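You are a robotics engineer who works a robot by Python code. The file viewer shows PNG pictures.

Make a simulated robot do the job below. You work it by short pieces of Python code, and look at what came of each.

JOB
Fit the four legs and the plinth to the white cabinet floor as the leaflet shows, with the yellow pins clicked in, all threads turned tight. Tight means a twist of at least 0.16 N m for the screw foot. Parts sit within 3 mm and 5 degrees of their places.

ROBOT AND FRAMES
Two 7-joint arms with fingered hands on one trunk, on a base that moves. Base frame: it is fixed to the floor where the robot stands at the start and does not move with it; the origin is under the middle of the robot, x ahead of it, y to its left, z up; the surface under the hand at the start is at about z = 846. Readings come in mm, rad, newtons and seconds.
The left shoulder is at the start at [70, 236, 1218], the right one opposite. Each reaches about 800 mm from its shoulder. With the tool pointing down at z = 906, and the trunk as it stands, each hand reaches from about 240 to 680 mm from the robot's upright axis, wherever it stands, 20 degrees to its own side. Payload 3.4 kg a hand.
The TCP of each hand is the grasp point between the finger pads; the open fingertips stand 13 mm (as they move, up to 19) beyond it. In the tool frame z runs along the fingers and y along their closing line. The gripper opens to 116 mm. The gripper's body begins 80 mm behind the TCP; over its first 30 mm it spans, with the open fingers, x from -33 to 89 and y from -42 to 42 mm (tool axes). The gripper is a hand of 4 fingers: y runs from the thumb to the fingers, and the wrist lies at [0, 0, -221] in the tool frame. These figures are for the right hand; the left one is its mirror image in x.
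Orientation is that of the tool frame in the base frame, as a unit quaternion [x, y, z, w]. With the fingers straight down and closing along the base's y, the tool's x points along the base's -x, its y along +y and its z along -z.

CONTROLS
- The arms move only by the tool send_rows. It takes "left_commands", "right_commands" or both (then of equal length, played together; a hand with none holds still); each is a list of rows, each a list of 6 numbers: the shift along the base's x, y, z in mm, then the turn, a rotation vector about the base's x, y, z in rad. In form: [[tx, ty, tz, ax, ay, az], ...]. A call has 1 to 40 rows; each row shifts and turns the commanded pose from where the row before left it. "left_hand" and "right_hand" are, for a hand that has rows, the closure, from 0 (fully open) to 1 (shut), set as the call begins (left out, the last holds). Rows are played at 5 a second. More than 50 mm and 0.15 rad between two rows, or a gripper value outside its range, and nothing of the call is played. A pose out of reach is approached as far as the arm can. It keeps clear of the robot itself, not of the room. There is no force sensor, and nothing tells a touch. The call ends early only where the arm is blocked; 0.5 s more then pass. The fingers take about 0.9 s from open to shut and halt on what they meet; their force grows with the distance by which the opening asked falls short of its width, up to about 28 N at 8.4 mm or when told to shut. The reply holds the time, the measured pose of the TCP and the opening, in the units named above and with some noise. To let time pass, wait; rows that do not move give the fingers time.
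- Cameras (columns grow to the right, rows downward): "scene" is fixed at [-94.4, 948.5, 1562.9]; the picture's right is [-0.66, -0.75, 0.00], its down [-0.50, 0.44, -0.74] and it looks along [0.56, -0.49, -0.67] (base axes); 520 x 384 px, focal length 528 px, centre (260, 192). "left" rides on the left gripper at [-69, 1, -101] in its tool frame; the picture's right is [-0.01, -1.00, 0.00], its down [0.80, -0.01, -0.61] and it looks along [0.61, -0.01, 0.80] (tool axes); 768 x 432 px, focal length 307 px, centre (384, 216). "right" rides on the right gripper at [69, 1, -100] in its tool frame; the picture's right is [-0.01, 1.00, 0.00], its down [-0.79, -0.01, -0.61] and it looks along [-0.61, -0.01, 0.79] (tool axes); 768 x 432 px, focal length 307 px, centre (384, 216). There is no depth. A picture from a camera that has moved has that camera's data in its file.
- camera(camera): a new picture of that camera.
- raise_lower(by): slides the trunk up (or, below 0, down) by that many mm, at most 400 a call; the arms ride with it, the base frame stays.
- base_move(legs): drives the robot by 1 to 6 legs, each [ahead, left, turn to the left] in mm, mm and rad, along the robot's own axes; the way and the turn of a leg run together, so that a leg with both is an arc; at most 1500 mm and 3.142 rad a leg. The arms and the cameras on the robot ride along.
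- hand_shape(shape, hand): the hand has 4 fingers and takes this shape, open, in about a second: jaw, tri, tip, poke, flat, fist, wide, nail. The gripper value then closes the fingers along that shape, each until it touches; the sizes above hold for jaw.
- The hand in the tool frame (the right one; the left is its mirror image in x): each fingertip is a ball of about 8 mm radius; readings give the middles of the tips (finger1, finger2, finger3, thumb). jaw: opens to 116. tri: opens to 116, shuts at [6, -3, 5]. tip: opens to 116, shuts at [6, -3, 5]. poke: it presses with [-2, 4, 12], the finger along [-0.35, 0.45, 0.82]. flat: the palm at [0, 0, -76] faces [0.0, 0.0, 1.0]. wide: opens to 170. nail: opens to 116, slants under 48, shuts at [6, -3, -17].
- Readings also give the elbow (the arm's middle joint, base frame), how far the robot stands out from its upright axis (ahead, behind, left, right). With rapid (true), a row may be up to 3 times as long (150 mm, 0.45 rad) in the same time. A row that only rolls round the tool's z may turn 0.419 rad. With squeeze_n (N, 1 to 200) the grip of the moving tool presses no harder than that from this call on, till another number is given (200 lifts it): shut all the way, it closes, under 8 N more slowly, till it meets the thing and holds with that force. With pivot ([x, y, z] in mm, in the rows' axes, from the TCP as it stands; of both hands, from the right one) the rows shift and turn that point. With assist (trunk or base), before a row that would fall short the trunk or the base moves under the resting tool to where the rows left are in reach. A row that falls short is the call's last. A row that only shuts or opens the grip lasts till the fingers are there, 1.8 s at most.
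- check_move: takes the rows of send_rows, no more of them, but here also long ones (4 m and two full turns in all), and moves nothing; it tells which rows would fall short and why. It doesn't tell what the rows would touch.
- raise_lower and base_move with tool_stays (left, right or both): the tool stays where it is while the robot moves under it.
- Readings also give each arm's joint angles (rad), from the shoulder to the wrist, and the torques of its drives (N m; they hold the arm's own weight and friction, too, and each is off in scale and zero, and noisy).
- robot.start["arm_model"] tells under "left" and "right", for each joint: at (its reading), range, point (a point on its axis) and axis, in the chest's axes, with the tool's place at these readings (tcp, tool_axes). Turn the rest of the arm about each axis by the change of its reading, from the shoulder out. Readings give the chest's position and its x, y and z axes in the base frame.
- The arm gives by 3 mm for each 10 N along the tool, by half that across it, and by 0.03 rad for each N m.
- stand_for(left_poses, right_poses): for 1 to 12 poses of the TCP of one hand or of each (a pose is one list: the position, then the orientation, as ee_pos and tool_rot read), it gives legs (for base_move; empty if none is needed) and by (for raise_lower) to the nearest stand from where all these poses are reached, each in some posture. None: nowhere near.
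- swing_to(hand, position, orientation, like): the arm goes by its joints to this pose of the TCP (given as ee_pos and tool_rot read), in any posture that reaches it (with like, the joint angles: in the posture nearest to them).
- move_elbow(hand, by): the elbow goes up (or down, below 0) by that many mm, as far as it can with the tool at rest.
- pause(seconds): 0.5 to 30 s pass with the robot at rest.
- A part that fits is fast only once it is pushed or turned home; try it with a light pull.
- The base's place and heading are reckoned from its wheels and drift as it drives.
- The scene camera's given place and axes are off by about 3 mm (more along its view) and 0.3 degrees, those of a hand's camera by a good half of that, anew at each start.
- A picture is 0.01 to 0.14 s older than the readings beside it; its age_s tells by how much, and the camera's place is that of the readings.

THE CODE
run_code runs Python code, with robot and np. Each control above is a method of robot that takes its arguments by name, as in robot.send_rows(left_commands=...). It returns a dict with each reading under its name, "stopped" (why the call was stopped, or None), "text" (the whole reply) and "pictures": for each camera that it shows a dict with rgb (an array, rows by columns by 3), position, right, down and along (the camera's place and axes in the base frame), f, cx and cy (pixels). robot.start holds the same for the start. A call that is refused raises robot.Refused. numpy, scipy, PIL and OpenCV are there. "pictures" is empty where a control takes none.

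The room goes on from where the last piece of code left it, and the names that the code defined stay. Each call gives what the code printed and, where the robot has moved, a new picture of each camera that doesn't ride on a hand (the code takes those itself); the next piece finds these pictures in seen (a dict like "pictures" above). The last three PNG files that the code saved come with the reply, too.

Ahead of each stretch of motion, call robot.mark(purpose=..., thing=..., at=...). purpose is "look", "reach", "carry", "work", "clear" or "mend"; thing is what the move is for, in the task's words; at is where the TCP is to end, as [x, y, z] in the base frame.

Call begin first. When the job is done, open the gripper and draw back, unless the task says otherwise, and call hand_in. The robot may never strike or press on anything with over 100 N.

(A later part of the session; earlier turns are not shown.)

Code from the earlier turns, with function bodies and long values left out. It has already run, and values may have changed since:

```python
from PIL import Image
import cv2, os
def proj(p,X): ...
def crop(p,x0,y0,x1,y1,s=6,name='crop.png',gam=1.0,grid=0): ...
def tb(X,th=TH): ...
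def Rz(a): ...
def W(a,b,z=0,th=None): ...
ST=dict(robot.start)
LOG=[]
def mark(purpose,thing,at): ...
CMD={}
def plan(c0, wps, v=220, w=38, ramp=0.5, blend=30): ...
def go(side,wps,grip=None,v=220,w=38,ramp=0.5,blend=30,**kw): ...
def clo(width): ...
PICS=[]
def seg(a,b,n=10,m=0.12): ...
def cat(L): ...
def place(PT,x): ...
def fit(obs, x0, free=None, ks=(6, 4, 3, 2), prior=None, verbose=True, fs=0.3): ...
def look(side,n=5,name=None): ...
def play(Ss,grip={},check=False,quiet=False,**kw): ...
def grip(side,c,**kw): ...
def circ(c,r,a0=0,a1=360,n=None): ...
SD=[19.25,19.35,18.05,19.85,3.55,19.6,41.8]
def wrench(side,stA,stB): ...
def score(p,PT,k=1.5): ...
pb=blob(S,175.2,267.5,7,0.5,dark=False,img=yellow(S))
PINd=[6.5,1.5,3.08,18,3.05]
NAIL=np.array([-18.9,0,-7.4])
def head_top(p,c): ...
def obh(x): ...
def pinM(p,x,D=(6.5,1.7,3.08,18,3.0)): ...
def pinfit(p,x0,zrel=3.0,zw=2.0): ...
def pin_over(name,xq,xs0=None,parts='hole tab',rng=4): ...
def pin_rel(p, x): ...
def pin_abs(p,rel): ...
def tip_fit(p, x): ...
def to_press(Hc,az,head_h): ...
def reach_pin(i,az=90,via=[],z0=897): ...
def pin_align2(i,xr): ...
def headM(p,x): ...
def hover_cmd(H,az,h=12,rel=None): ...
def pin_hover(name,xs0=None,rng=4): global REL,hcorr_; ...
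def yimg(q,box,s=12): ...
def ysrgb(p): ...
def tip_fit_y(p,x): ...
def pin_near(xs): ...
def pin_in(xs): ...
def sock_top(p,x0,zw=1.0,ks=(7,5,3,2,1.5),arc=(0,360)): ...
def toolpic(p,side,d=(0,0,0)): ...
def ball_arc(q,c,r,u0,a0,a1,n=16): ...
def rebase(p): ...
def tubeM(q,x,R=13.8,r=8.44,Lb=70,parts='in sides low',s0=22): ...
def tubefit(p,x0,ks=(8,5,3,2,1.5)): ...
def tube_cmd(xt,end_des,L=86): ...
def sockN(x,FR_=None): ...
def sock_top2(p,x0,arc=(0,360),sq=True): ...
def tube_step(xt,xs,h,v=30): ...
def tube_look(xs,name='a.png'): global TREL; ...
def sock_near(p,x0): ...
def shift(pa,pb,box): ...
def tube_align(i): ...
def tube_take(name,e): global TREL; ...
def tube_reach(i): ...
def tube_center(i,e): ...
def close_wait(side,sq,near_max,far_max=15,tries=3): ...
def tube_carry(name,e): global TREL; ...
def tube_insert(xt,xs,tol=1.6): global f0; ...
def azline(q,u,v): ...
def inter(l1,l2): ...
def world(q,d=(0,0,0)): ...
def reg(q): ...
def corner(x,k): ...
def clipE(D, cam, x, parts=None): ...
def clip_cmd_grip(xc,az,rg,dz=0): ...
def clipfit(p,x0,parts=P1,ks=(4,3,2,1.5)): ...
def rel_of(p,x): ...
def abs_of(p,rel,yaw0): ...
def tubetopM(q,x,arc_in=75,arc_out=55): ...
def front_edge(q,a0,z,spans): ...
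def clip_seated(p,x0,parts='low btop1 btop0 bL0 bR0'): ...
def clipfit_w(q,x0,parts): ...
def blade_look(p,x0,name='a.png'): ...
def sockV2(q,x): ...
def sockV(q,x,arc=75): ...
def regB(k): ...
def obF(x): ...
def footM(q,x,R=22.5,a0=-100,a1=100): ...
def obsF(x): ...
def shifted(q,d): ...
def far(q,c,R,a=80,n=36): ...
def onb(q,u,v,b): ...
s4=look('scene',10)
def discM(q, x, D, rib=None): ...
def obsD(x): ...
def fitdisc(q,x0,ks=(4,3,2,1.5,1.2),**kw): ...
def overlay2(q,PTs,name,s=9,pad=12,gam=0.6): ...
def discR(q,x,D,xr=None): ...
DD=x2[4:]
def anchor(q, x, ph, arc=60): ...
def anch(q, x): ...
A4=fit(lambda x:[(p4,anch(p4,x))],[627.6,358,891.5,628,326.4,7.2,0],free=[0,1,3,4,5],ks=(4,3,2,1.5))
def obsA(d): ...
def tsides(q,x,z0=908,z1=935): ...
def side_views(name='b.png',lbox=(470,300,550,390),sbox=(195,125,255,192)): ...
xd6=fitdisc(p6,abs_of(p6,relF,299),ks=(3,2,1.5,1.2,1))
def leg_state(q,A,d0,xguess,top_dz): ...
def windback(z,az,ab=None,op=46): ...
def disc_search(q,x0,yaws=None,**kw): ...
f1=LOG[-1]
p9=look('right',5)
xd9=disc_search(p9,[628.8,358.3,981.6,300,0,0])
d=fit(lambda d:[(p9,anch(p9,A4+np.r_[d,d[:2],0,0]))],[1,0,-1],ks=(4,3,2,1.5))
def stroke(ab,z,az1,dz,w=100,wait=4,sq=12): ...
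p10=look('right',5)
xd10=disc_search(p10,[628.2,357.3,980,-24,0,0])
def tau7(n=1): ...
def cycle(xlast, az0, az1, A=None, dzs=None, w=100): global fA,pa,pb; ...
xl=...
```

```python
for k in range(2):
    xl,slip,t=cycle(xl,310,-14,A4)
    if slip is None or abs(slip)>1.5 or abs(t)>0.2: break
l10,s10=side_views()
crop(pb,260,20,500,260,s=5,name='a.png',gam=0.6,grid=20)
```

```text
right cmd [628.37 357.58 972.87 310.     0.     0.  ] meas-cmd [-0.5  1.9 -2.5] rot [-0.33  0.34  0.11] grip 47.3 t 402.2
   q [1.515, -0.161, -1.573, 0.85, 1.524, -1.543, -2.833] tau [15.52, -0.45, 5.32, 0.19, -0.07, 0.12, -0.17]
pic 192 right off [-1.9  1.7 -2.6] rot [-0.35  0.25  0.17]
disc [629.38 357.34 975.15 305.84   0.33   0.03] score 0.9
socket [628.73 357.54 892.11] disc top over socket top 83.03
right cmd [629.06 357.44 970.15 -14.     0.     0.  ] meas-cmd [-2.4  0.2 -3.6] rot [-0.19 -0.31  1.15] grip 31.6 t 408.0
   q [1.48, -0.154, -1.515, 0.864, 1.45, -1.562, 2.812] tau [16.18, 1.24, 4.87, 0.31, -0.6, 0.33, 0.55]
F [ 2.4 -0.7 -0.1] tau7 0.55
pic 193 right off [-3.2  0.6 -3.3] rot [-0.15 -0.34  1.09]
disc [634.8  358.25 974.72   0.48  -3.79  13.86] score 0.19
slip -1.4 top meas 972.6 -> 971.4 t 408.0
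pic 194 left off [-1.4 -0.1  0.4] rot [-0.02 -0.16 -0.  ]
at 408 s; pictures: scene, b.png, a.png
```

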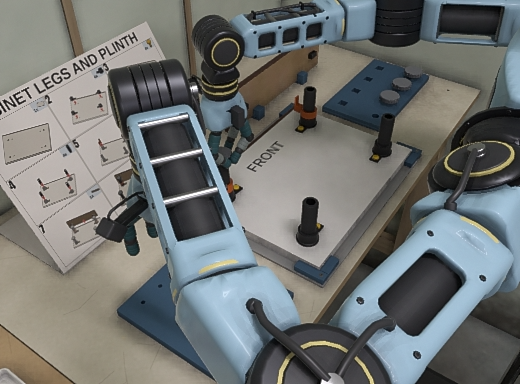

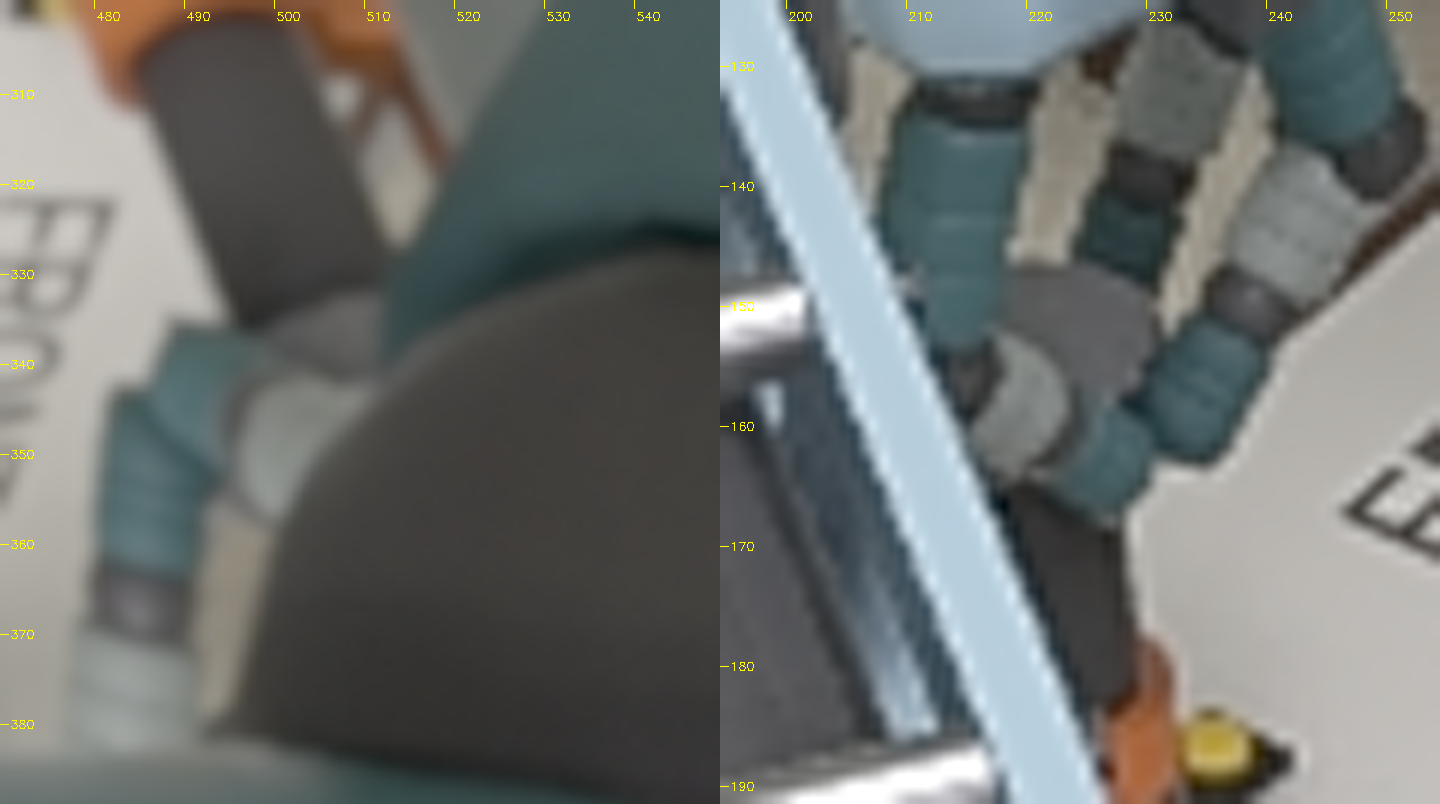

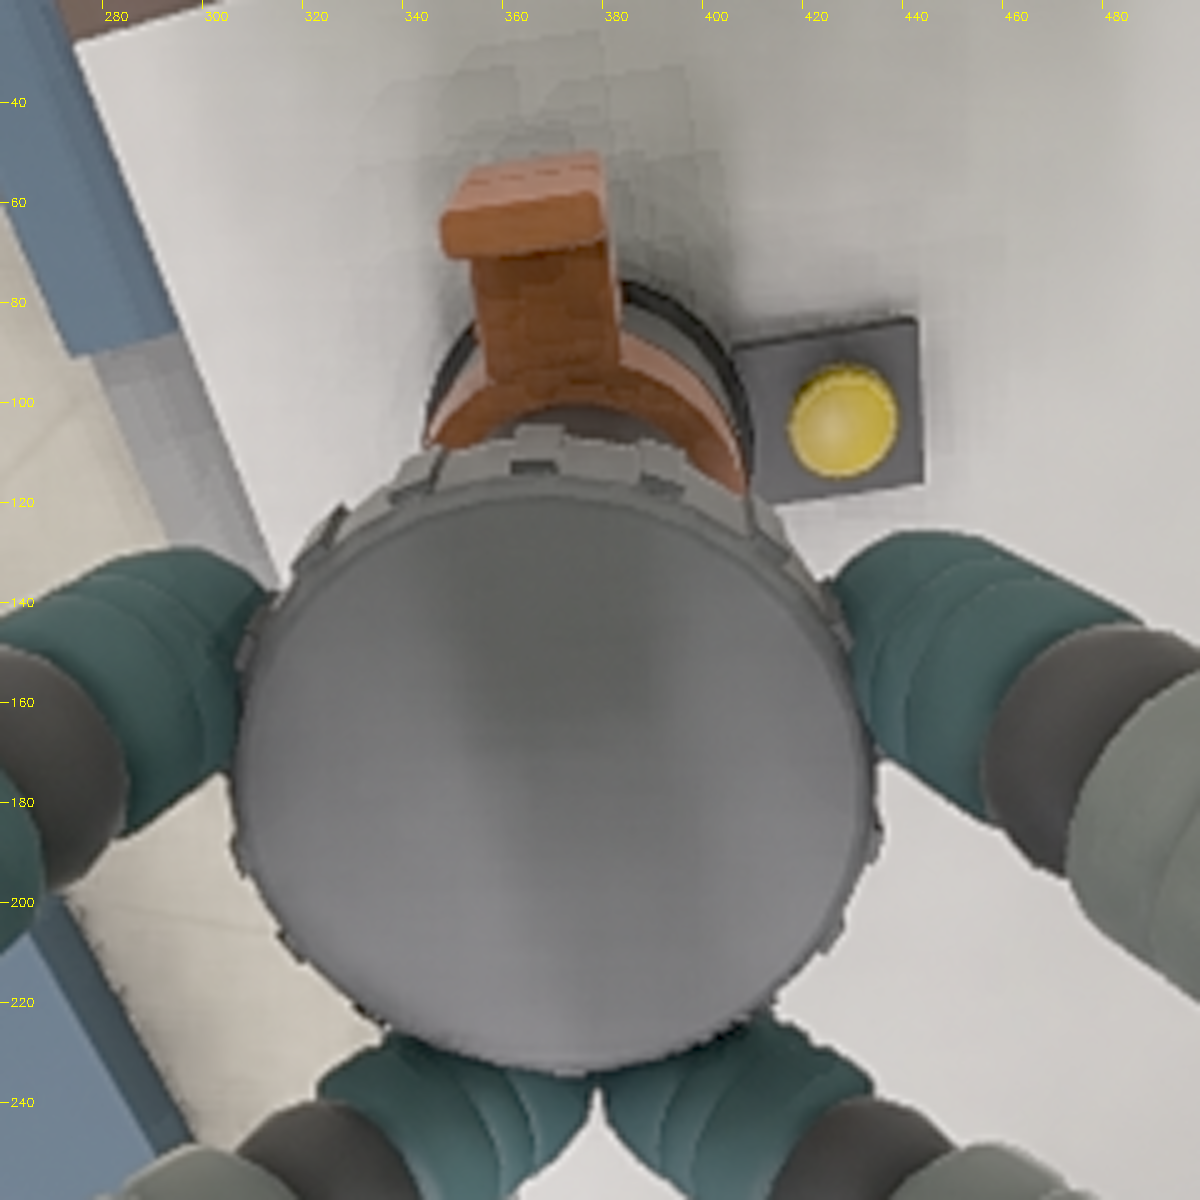

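```python
print(np.round(ST['right_fingertips'],1))
pT=pb
xT=disc_search(pb,[638,357,974,-24,0,5])
mark('clear','screw foot',W(*CMD['right'][:3]))
grip('right',clo(60))
p11=look('right',5)
print(np.round(ST['right_fingertips'],1))
l11,s11=side_views(lbox=(455,270,545,365),sbox=(195,135,255,205))
crop(p11,260,20,500,260,s=5,name='a.png',gam=0.6,grid=20)
```

```text
[[ 19.1  23.6   4.1]
 [-19.5   7.8   0.1]
 [-18.4  -8.   -0.1]
 [ 18.4 -28.5   5.1]]
disc [639.89 357.27 975.35 -11.26  -0.42   4.87] score 0.77
right cmd [629.06 357.44 970.15 -14.     0.     0.  ] meas-cmd [-1.8  0.  -2.9] rot [-0.42 -0.25 -0.11] grip 59.6 t 409.2
   q [1.48, -0.157, -1.517, 0.859, 1.45, -1.564, 2.829] tau [15.61, -0.77, 5.56, 0.78, -0.06, 0.15, -0.08]
pic 196 right off [-2.4  0.6 -2.9] rot [-0.34 -0.28 -0.18]
[[ 18.8  38.3   3.7]
 [-18.3  36.7   4.9]
 [-19.1 -38.    2.9]
 [ 17.7 -38.8   4.2]]
pic 197 left off [-1.  -0.1  0.3] rot [-0.02 -0.15 -0.  ]
at 409 s; pictures: scene, b.png, a.png
```

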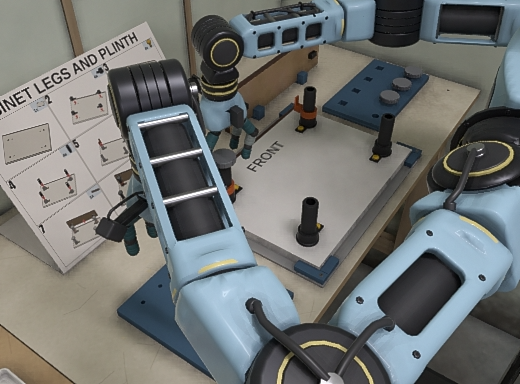

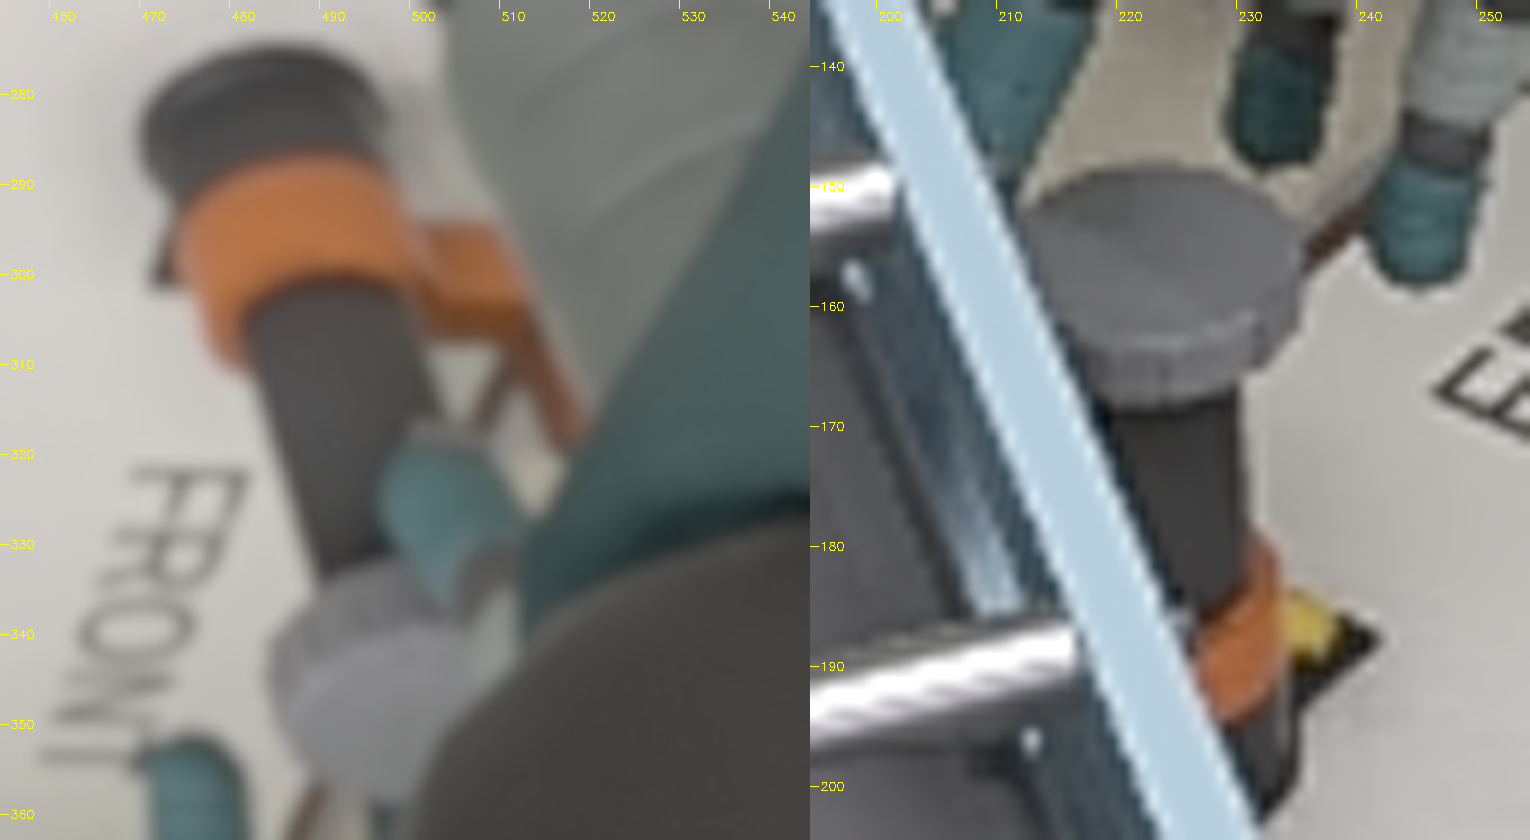

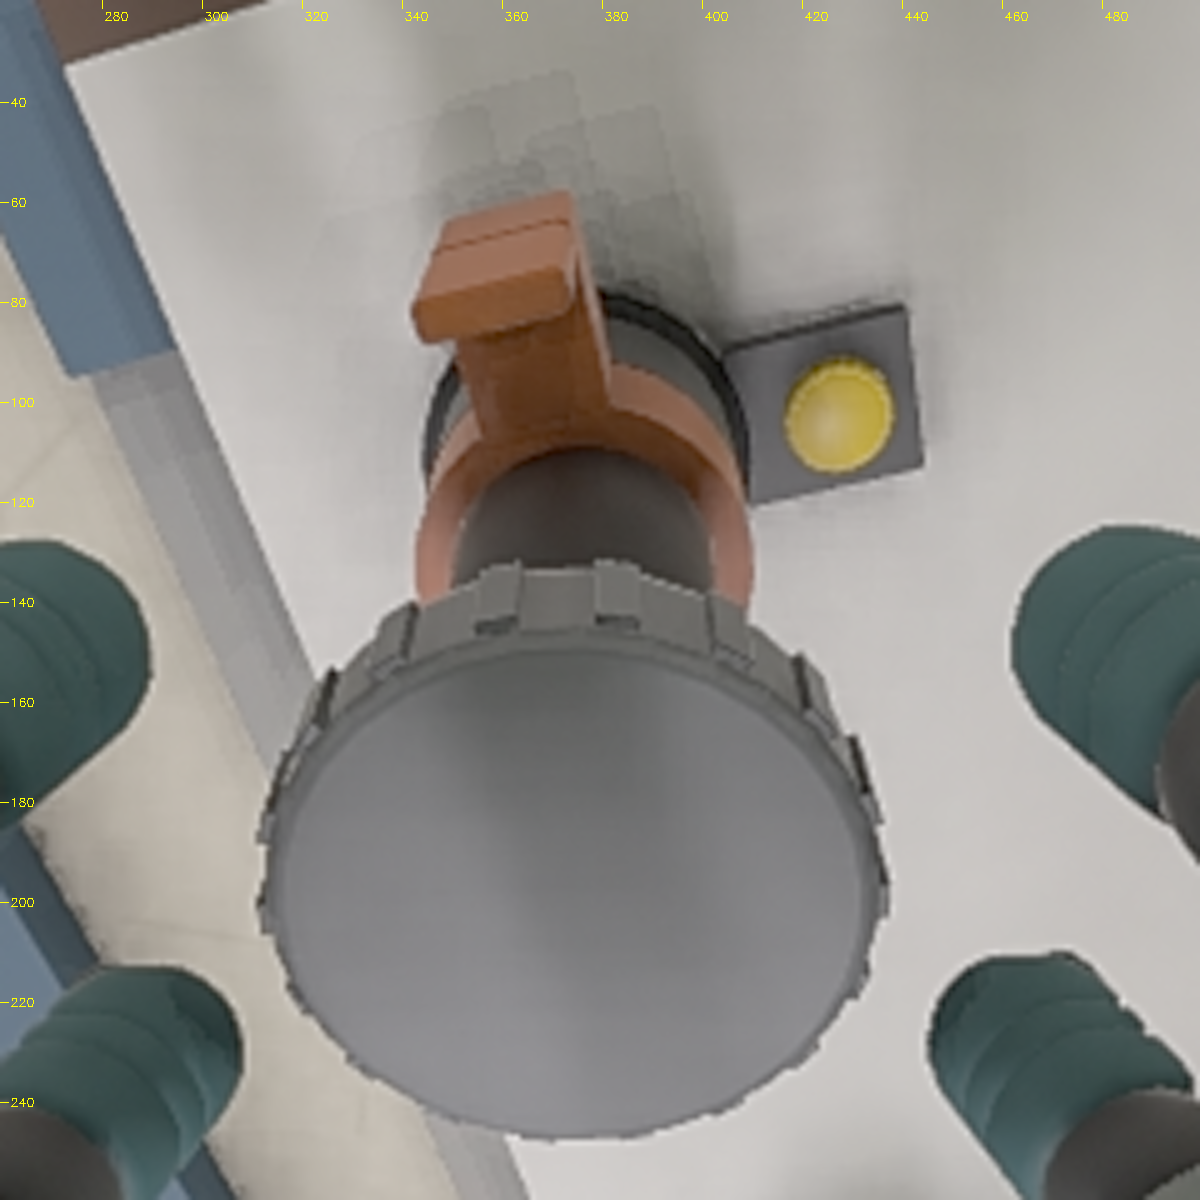

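```python
def topview(q,c,z,half=24,res=0.1,gam=0.7):
    n=int(2*half/res); u=(np.arange(n)-n/2)*res
    A,B=np.meshgrid(-u,-u,indexing='ij')
    X=np.stack([c[0]+A,c[1]+B,np.full_like(A,z)],-1); uv=proj(q,X).astype(np.float32)
    im=cv2.remap(q['f32'].astype(np.float32),uv[...,0],uv[...,1],cv2.INTER_CUBIC)
    return (255*(np.clip(im,0,255)/255)**gam).astype(np.uint8)
ims=[]
for i in (187,189,193,196,188,192):
    q=world(PICS[i]); ims.append(topview(q,[626.5,329],868,half=22))
Image.fromarray(np.vstack([np.hstack(ims[:3]),np.hstack(ims[3:])])).save('a.png')
x11=disc_search(p11,[629,357.4,974,-24,0,0])
print('top meas',x11[2]+p11['off'][2])
```

```text
disc [629.78 358.23 974.47 -22.78   0.23   0.35] score 0.9
top meas 971.5630937188054
at 409 s; pictures: a.png
```

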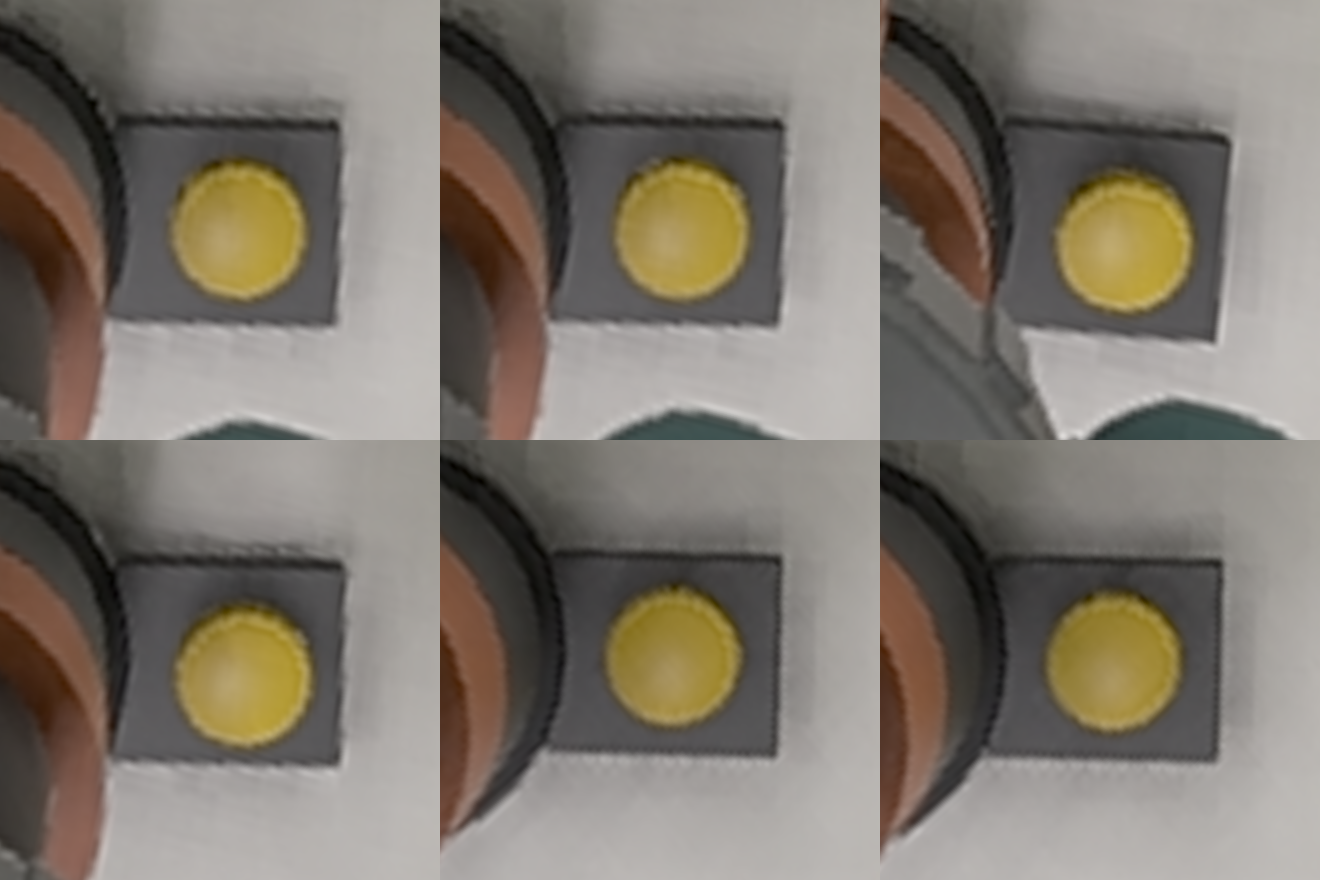

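```python
s12=look('scene',30)
def yel(q,box):
    im=q['f32'][box[1]:box[3],box[0]:box[2]]; y=np.clip((im[...,0]+im[...,1])/2-im[...,2]-12,0,None)*(im[...,1]>0.78*im[...,0])
    V,U=np.mgrid[box[1]:box[3],box[0]:box[2]]; return np.round([(y*U).sum()/y.sum(),(y*V).sum()/y.sum(),y.sum()],2)
sc=[q for q in PICS[160:] if q['side']=='scene']
for q in sc: print(q['id'],yel(q,(232,180,243,194)),yel(q,(294,122,307,134)))
ims=[crop(q,222,172,250,204,s=20,name=None,gam=0.7,grid=5) for q in (s4,s10 if False else sc[-4],s12)]
Image.fromarray(np.hstack(ims)).save('a.png')
print([q['id'] for q in (s4,sc[-4],s12)])
v=proj(s12,np.array([[626.5,327,870],[626.5,327,872.]])); print(v,v[1]-v[0])
```

```text
162 [ 236.48  186.52 1010.3 ] [ 300.34  127.51 1359.2 ]
167 [236.58 186.55 900.4 ] [ 300.25  127.63 1078.7 ]
170 [236.71 186.45 806.75] [ 300.28  127.62 1006.25]
173 [236.36 186.41 955.55] [300.23 127.59 937.8 ]
176 [ 236.29  186.58 1188.7 ] [300.11 127.46 854.7 ]
179 [ 236.3   186.41 1124.6 ] [300.25 127.6  948.3 ]
182 [236.51 186.52 956.15] [300.25 127.67 970.15]
185 [ 236.42  186.45 1033.75] [300.27 127.62 932.5 ]
191 [ 236.33  186.4  1099.9 ] [300.31 127.55 891.5 ]
195 [ 235.89  186.55 1732.9 ] [300.14 127.71 908.85]
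198 [ 236.21  186.01 1072.8 ] [300.1  127.68 883.55]
199 [ 236.14  186.12 1135.02] [300.1  127.68 883.13]
[167, 191, 199]
[[234.055 186.079]
 [234.022 185.322]] [-0.033 -0.756]
at 409 s; pictures: a.png
```

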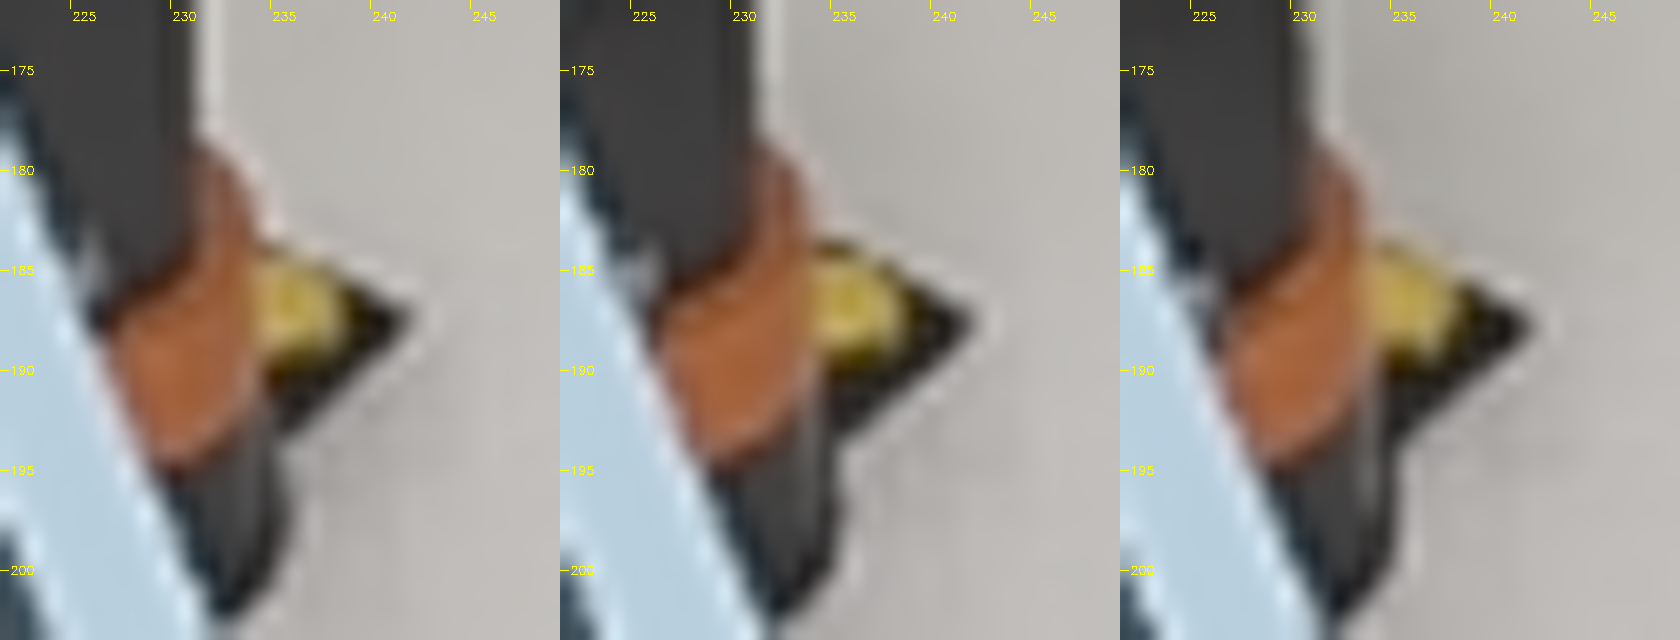

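```python
pr=None
rows=[]
for i,L in enumerate(LOG):
    if 'left_ee_pos' not in L or 'left_joint torques' not in L: continue
    if L.get('left_shape')!='nail': continue
    z=L['left_ee_pos'][2]
    if z<905 and (pr is None or L['clock']-LOG[pr]['clock']>0.3):
        f=np.array(L['left_fingertips'])
        rows.append((i,round(L['clock'],1),np.round(tb(np.array(L['left_ee_pos'])),1).tolist(),round(L['left_grip_width'],1),None if pr is None else np.round(wrench('left',LOG[pr],L),0).tolist()))
        pr=i
for r in rows[-62:]: print(r)
print(NAIL, PINd)
```

```text
(57, 115.1, [436.9, 303.8, 878.0], 3.4, [-0.0, 0.0, 1.0])
(58, 116.7, [435.0, 303.5, 872.2], 3.8, [1.0, 1.0, -4.0])
(59, 118.7, [436.3, 302.5, 875.2], 3.2, [-0.0, -1.0, 3.0])
(60, 119.8, [434.7, 302.3, 872.3], 3.1, [0.0, 0.0, -0.0])
(61, 121.0, [434.6, 300.8, 868.1], 3.7, [1.0, 1.0, -6.0])
(62, 121.5, [434.6, 300.7, 867.9], 3.7, [0.0, 0.0, 2.0])
(63, 122.7, [435.2, 302.2, 866.2], 23.8, [-2.0, -1.0, 6.0])
(64, 124.4, [440.8, 307.5, 881.0], 23.7, [1.0, -1.0, -7.0])
(65, 125.6, [443.8, 306.9, 865.6], 23.7, [0.0, -0.0, -1.0])
(66, 126.7, [443.9, 306.8, 865.9], 13.1, [-0.0, 0.0, 1.0])
(67, 128.5, [438.5, 307.1, 862.3], 14.3, [-0.0, 0.0, -1.0])
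(68, 129.6, [441.8, 307.5, 877.3], 14.2, [-0.0, 0.0, 4.0])
(69, 130.9, [441.9, 307.6, 877.5], 0.0, [0.0, -1.0, -2.0])
(70, 132.4, [440.9, 306.4, 874.1], 0.0, [0.0, -1.0, -3.0])
(71, 133.6, [441.6, 306.9, 869.0], 0.0, [0.0, 0.0, -2.0])
(72, 135.3, [440.3, 307.5, 864.2], 0.0, [-2.0, -2.0, -12.0])
(73, 136.4, [440.7, 307.3, 860.6], 0.0, [-1.0, -0.0, -1.0])
(74, 137.2, [441.6, 307.0, 859.0], 0.0, [0.0, -1.0, -6.0])
(75, 140.7, [591.1, 521.0, 857.7], 24.0, [-1.0, 3.0, 24.0])
(76, 142.1, [592.4, 522.6, 849.4], 24.0, [0.0, 0.0, -2.0])
(77, 143.1, [591.6, 522.3, 849.9], 24.0, [-1.0, 0.0, 1.0])
(78, 143.7, [591.0, 521.5, 849.8], 24.0, [0.0, 0.0, -0.0])
(79, 145.1, [591.6, 521.9, 850.4], 4.5, [0.0, -0.0, 0.0])
(80, 146.6, [590.1, 522.2, 858.2], 2.9, [-1.0, -0.0, 2.0])
(81, 148.0, [591.1, 517.9, 871.4], 1.8, [0.0, -0.0, -0.0])
(82, 151.2, [625.2, 300.2, 886.7], 1.7, [1.0, -2.0, 3.0])
(83, 152.2, [626.2, 304.3, 879.2], 1.7, [-0.0, 0.0, -0.0])
(84, 153.0, [626.3, 301.2, 878.4], 1.7, [-0.0, -1.0, 0.0])
(85, 154.0, [626.1, 301.2, 872.2], 1.7, [0.0, 0.0, -0.0])
(86, 155.5, [625.8, 302.1, 869.5], 2.6, [-1.0, -0.0, -3.0])
(87, 156.5, [626.1, 301.1, 867.3], 11.3, [1.0, -0.0, 5.0])
(88, 157.6, [625.7, 305.9, 876.5], 11.9, [0.0, -0.0, -1.0])
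(89, 158.9, [625.8, 305.9, 876.6], 0.0, [0.0, 0.0, 0.0])
(90, 161.1, [627.9, 306.7, 860.7], 0.0, [1.0, -4.0, -19.0])
(91, 161.7, [628.0, 306.8, 860.2], 0.0, [-0.0, 1.0, -3.0])
(92, 165.2, [592.3, 561.9, 856.5], 19.6, [-3.0, 3.0, 19.0])
(93, 166.1, [592.4, 563.2, 854.0], 19.6, [0.0, 0.0, -1.0])
(94, 166.9, [593.0, 562.5, 852.3], 19.6, [-0.0, -0.0, 0.0])
(95, 168.2, [592.4, 563.4, 852.8], 1.0, [-1.0, 0.0, -1.0])
(96, 169.5, [593.4, 562.5, 859.6], 1.1, [-0.0, 0.0, 3.0])
(97, 176.2, [626.2, 100.1, 888.9], 1.2, [-1.0, -3.0, 6.0])
(98, 177.4, [625.5, 98.3, 878.7], 1.3, [0.0, -1.0, -1.0])
(99, 178.1, [624.4, 98.7, 878.5], 1.3, [-0.0, 0.0, 0.0])
(100, 179.2, [624.3, 96.5, 872.9], 1.9, [-0.0, -0.0, -2.0])
(101, 180.4, [624.3, 99.3, 868.2], 1.4, [1.0, 0.0, -3.0])
(102, 181.7, [623.3, 99.7, 866.9], 11.9, [-1.0, 0.0, 6.0])
(103, 182.7, [624.7, 97.7, 873.8], 12.0, [-0.0, 0.0, 1.0])
(104, 183.8, [624.8, 97.7, 873.9], 0.0, [0.0, -0.0, -1.0])
(105, 185.9, [625.2, 96.2, 859.6], 0.0, [-1.0, -4.0, -20.0])
(106, 190.7, [574.1, 621.5, 860.6], 19.7, [-3.0, 3.0, 18.0])
(107, 191.9, [573.5, 621.8, 850.6], 19.7, [0.0, 0.0, -2.0])
(108, 193.4, [572.4, 621.2, 853.4], 1.4, [-1.0, -1.0, -1.0])
(109, 194.8, [573.5, 623.6, 859.8], 1.4, [1.0, 1.0, 2.0])
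(110, 199.9, [440.2, 97.3, 889.4], 0.4, [-2.0, -2.0, 5.0])
(111, 201.1, [440.7, 95.2, 878.5], 0.4, [0.0, -0.0, -1.0])
(112, 201.7, [440.9, 95.9, 877.6], 0.4, [-0.0, 1.0, 0.0])
(113, 202.8, [439.5, 98.0, 874.2], 0.4, [0.0, -0.0, -1.0])
(114, 204.1, [440.6, 96.8, 867.6], 0.9, [1.0, 0.0, -4.0])
(115, 205.3, [441.1, 96.6, 865.7], 11.9, [-1.0, 0.0, 6.0])
(116, 206.3, [439.2, 98.1, 871.9], 12.0, [-0.0, 1.0, 1.0])
(117, 207.4, [439.2, 98.1, 872.0], 0.0, [0.0, -1.0, -1.0])
(118, 209.5, [440.7, 99.0, 858.3], 0.0, [0.0, -2.0, -22.0])
[-18.9   0.   -7.4] [6.5, 1.5, 3.08, 18, 3.05]
at 409 s; pictures: none, as the robot has not moved
```

```python
c=CMD['right'].copy()
pinFL=np.array([628.3,327.3,871.5])   # cmd frame of the last picture
T=np.array([pinFL[0]-19,pinFL[1]-66,pinFL[2]+13+8])
wps=[dict(c=[c[0],c[1],1000,-10,0,0],v=110,r=12),dict(c=[T[0],T[1]-20,1000,0,0,0],r=14),dict(c=[T[0],T[1]-20,908,0,0,0],v=140,r=10),dict(c=[*T,0,0,0],v=50)]
S=plan(c,wps,v=200,w=41,ramp=0.45); print(len(S)); print(np.round(S[:,:4]))
r=play({'right':S},check=True); print(r['text'][:40])
```

```text
12
[[ 629.  357.  970.  -14.]
 [ 629.  357.  978.  -13.]
 [ 628.  352.  999.  -10.]
 [ 622.  317. 1000.   -7.]
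 [ 616.  280. 1000.   -3.]
 [ 610.  244.  996.   -0.]
 [ 609.  241.  969.    0.]
 [ 609.  241.  943.    0.]
 [ 609.  241.  916.    0.]
 [ 609.  248.  902.    0.]
 [ 609.  256.  897.    0.]
 [ 609.  261.  892.    0.]]
11 rows: every row is in reach
right fingertips at the last pose, as now bent (base frame): [[554.0, 369.0, 885.0], [517.0, 361.0, 884.0], [499.0, 434.0, 885.0], [535.0, 443.0, 885.0]]
every row is in reach
right fingertips a
at 409 s; pictures: scene
```

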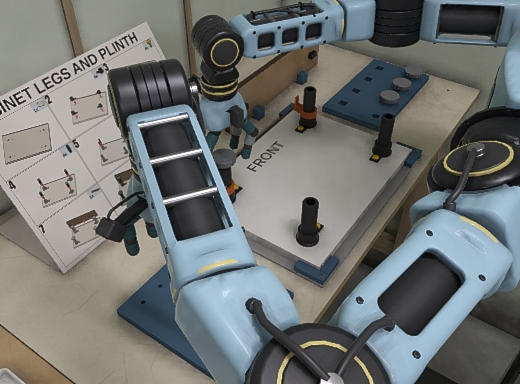

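```python
wps=[dict(c=[c[0],c[1],1008,-10,0,0],v=110,r=14),dict(c=[T[0],T[1]-24,1008,0,0,0],r=14),dict(c=[T[0],T[1]-22,910,0,0,0],v=140,r=10),dict(c=[*T,0,0,0],v=45)]
S=plan(c,wps,v=160,w=41,ramp=0.45)
mark('mend','yellow pin',W(*T))
play({'right':S},{'right':0.0},squeeze_n=200)
f0=LOG[-1]; print(np.round(ST['right_fingertips'],1))
p12=look('right',6)
crop(p12,0,0,768,432,s=2,name='a.png',gam=0.7,grid=40)
l12,s12b=side_views(lbox=(440,260,540,365),sbox=(205,135,275,205))
```

```text
right cmd [609.3 261.3 892.5   0.    0.    0. ] meas-cmd [-2.8  0.  -3.5] rot [-0.26 -0.2   0.01] grip 115.4 t 412.3
   q [1.347, 0.234, -1.597, 1.306, 1.374, -1.44, 2.656] tau [14.64, -0.88, 6.06, 1.27, -0.15, 0.23, -0.04]
[[ 18.7  65.7   4.6]
 [-19.   65.9   4.9]
 [-19.1 -66.2   5. ]
 [ 17.9 -66.3   5.4]]
pic 200 right off [-2.3  0.5 -3.8] rot [-0.23 -0.23  0.02]
pic 201 left off [-0.9 -0.1  0.2] rot [-0.03 -0.15 -0.  ]
at 412 s; pictures: scene, a.png, b.png
```

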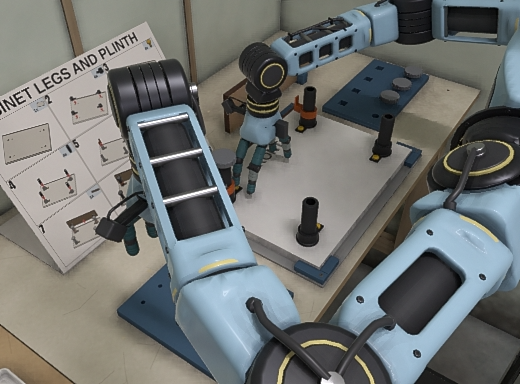

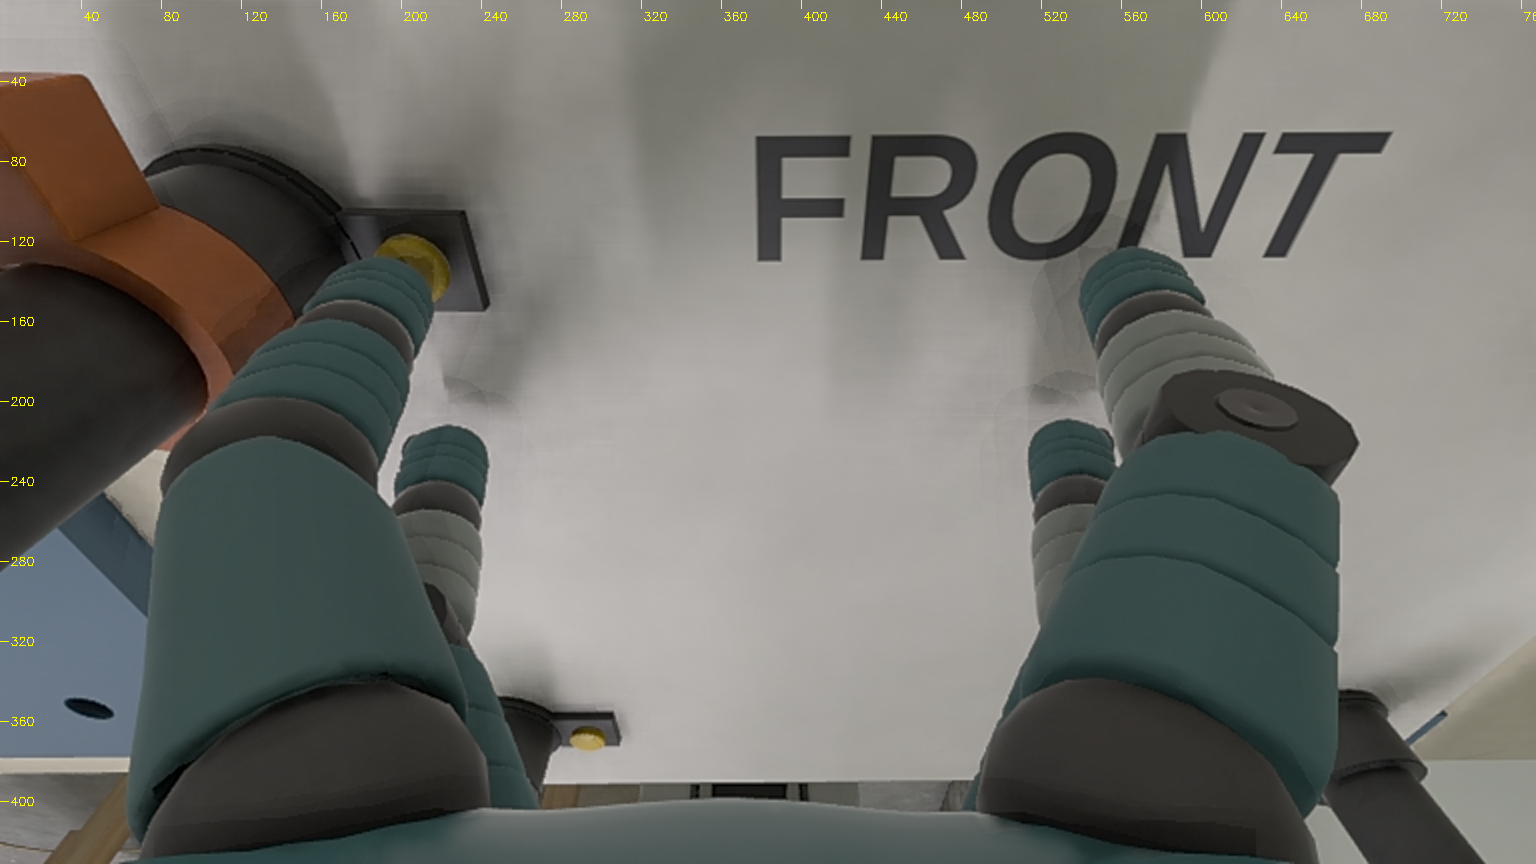

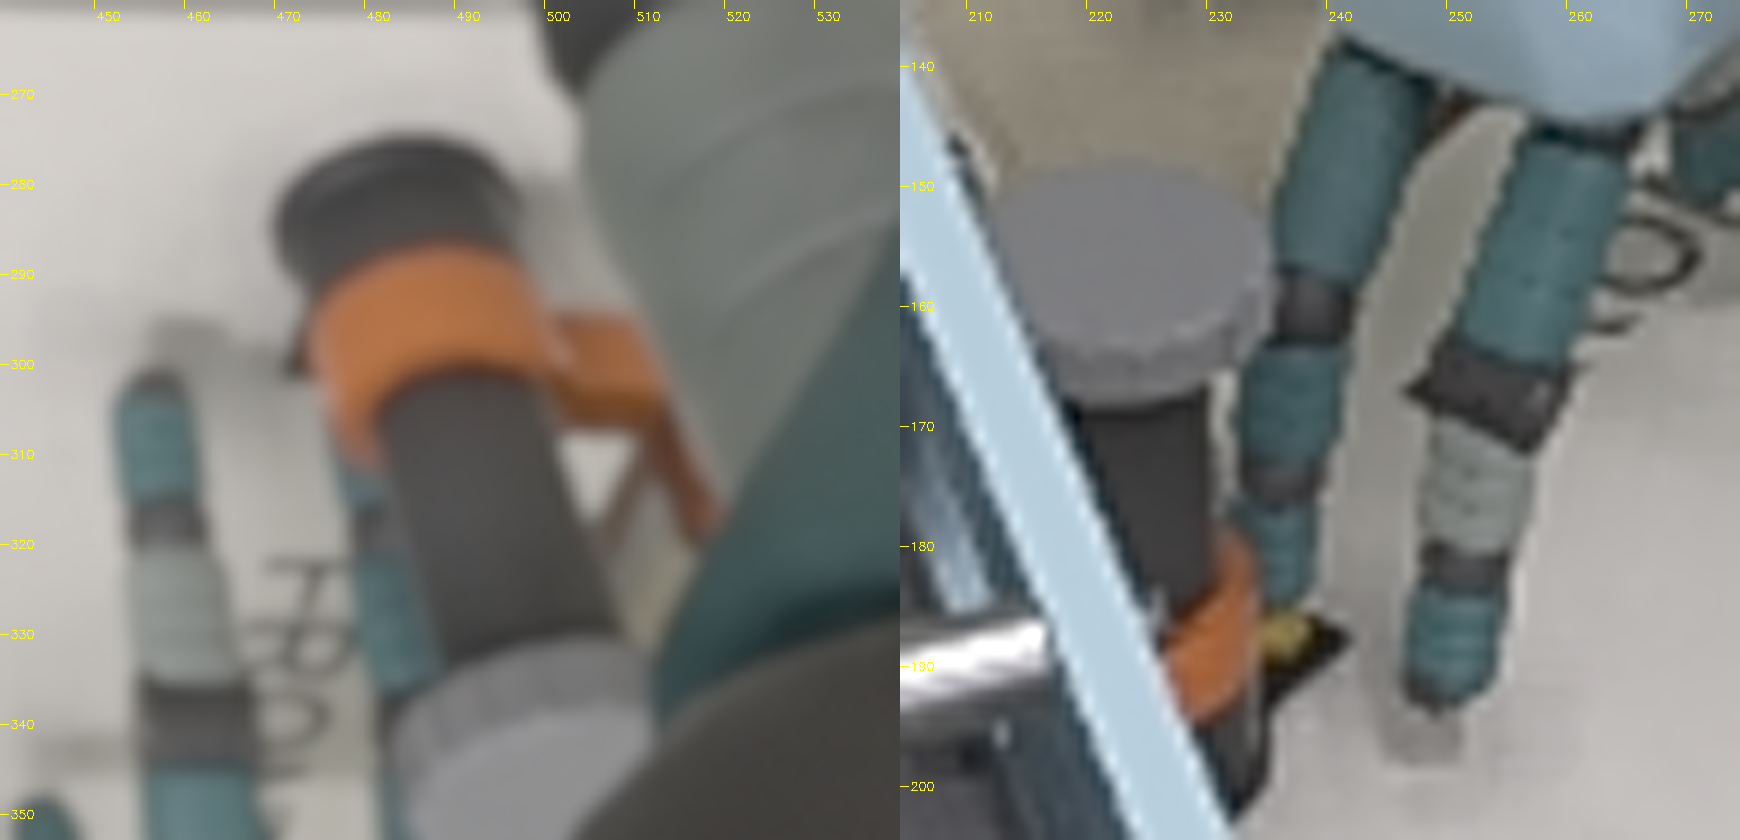

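```python
print(SD)
sx,sy,r1,h,rh,tw,tl=SD
def tabM(x):  # x: socket axis a,b, tab top z, yaw(dir of tab)
    return place(cat([seg([24,tw/2,0],[tl,tw/2,0],12),seg([tl,-tw/2,0],[tl,tw/2,0],12),seg([36,-tw/2,0],[tl,-tw/2,0],6),circ([0,0,0],21.1,50,110,14)]),x)
xtab=fit(lambda x:[(p12,tabM(x))],[628,358.5,871,-90],ks=(6,4,3,2,1.5))
hole=xtab[:3]+Rz(np.radians(xtab[3]))@[32,0,0]; print('hole',hole)
tip=p12['cmd'][:3]+p12['Rt']@np.array([19,-66,5.]); print('thumb ball',tip,'-hole',tip-hole)
overlay2(p12,[tabM(xtab),circ(hole,6.5),circ(hole+[0,0,3],6.5),circ(hole+[0,0,5],6.5)],'a.png',s=14,pad=8)
crop(p12,170,95,255,165,s=16,name='b.png',gam=0.55,grid=10)
```

```text
[19.25, 19.35, 18.05, 20.0, 3.55, 19.6, 41.7]
fit [630.17 358.52 870.52 -91.09] n 41 med 0.217 in 0.95 sd [0.16 0.33 0.65 0.18]
hole [629.557 326.526 870.516]
thumb ball [628.3   327.286 887.312] -hole [-1.258  0.76  16.796]
at 412 s; pictures: a.png, b.png
```

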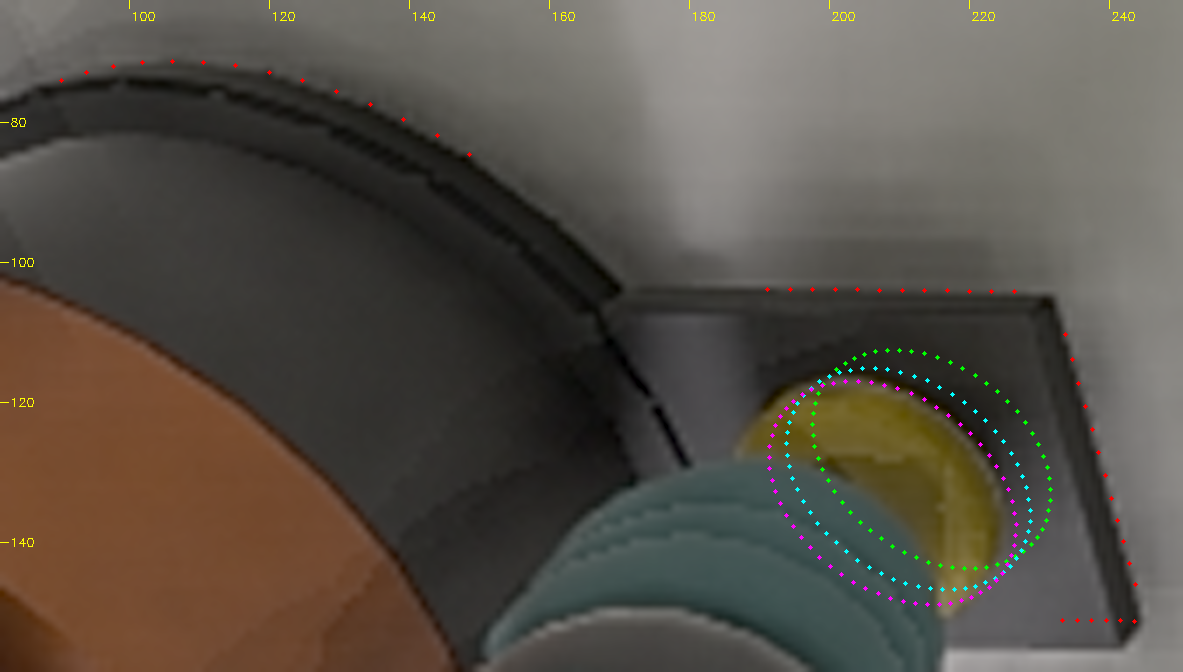

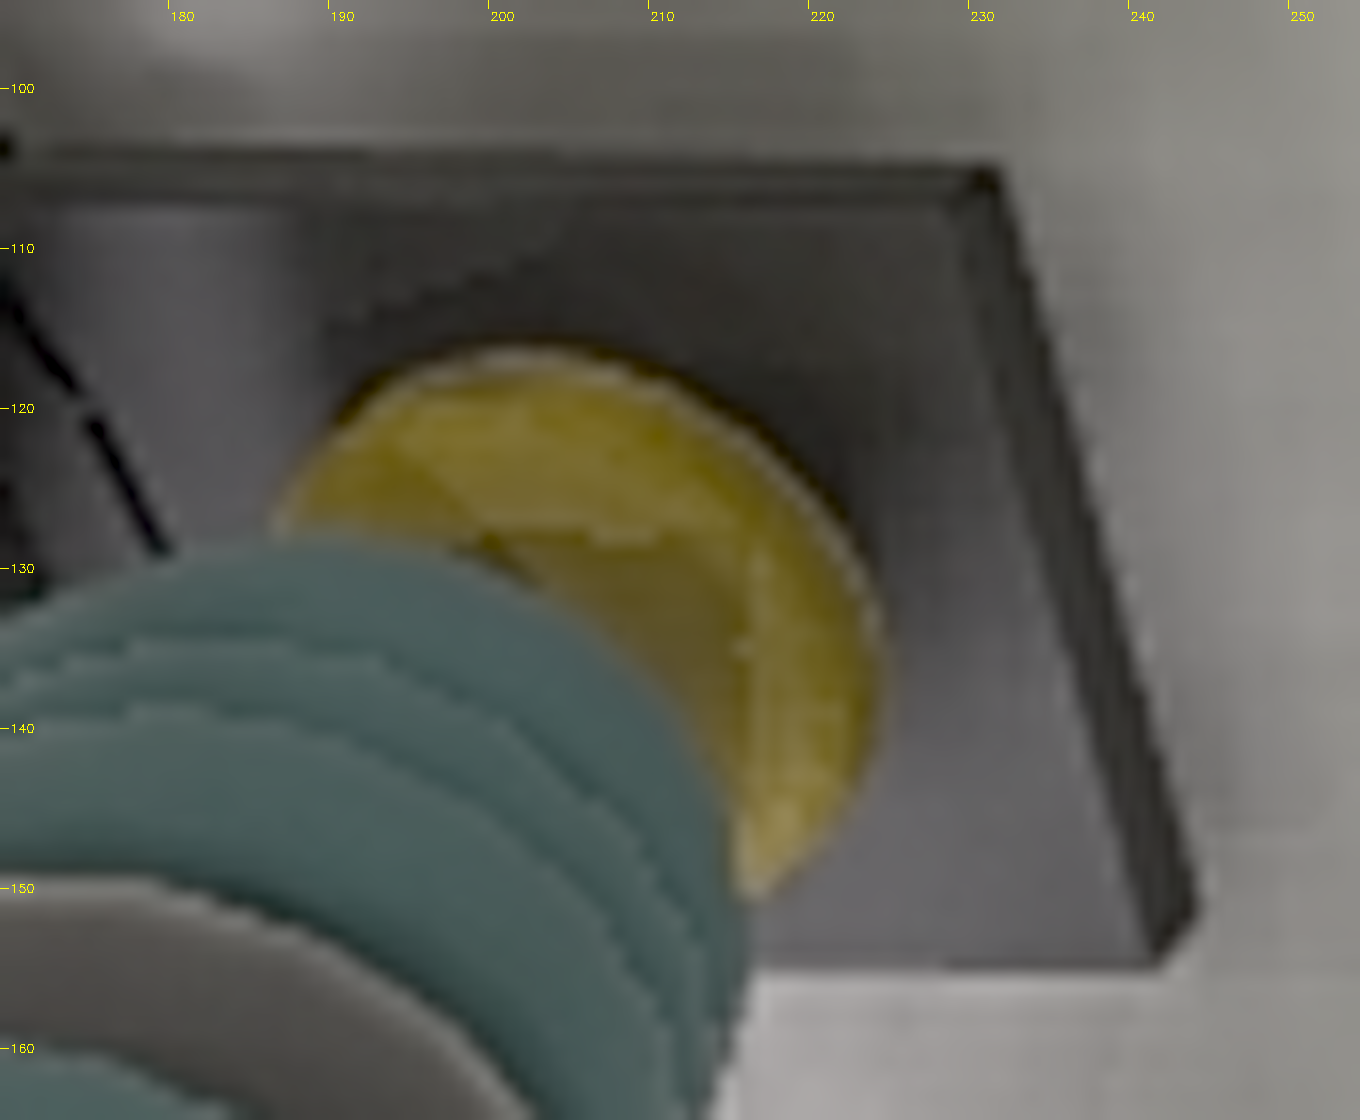

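```python
mark('mend','yellow pin',W(609.8,261.3,881))
go('right',[[609.8,261.3,883,0,0,0]],v=14,ramp=0.25)
print('F',np.round(wrench('right',f0,LOG[-1]),1)); print(np.round(ST['right_fingertips'],1))
p13=look('right',6)
crop(p13,130,80,270,180,s=10,name='b.png',gam=0.55,grid=10)
```

```text
right cmd [609.8 261.3 883.    0.    0.    0. ] meas-cmd [-1.3  0.9  0.3] rot [ 0.41 -0.4   0.01] grip 115.4 t 413.6
   q [1.332, 0.237, -1.597, 1.3, 1.363, -1.419, 2.651] tau [11.2, -0.73, 3.84, 0.88, -0.1, 0.08, -0.13]
F [-0.5 -0.2 -7.3]
[[ 18.7  65.7   4.6]
 [-19.   65.9   4.9]
 [-19.1 -66.2   5. ]
 [ 17.9 -67.7   4.4]]
pic 203 right off [-2.6  0.5  0.6] rot [ 0.48 -0.47 -0.07]
at 414 s; pictures: scene, b.png
```

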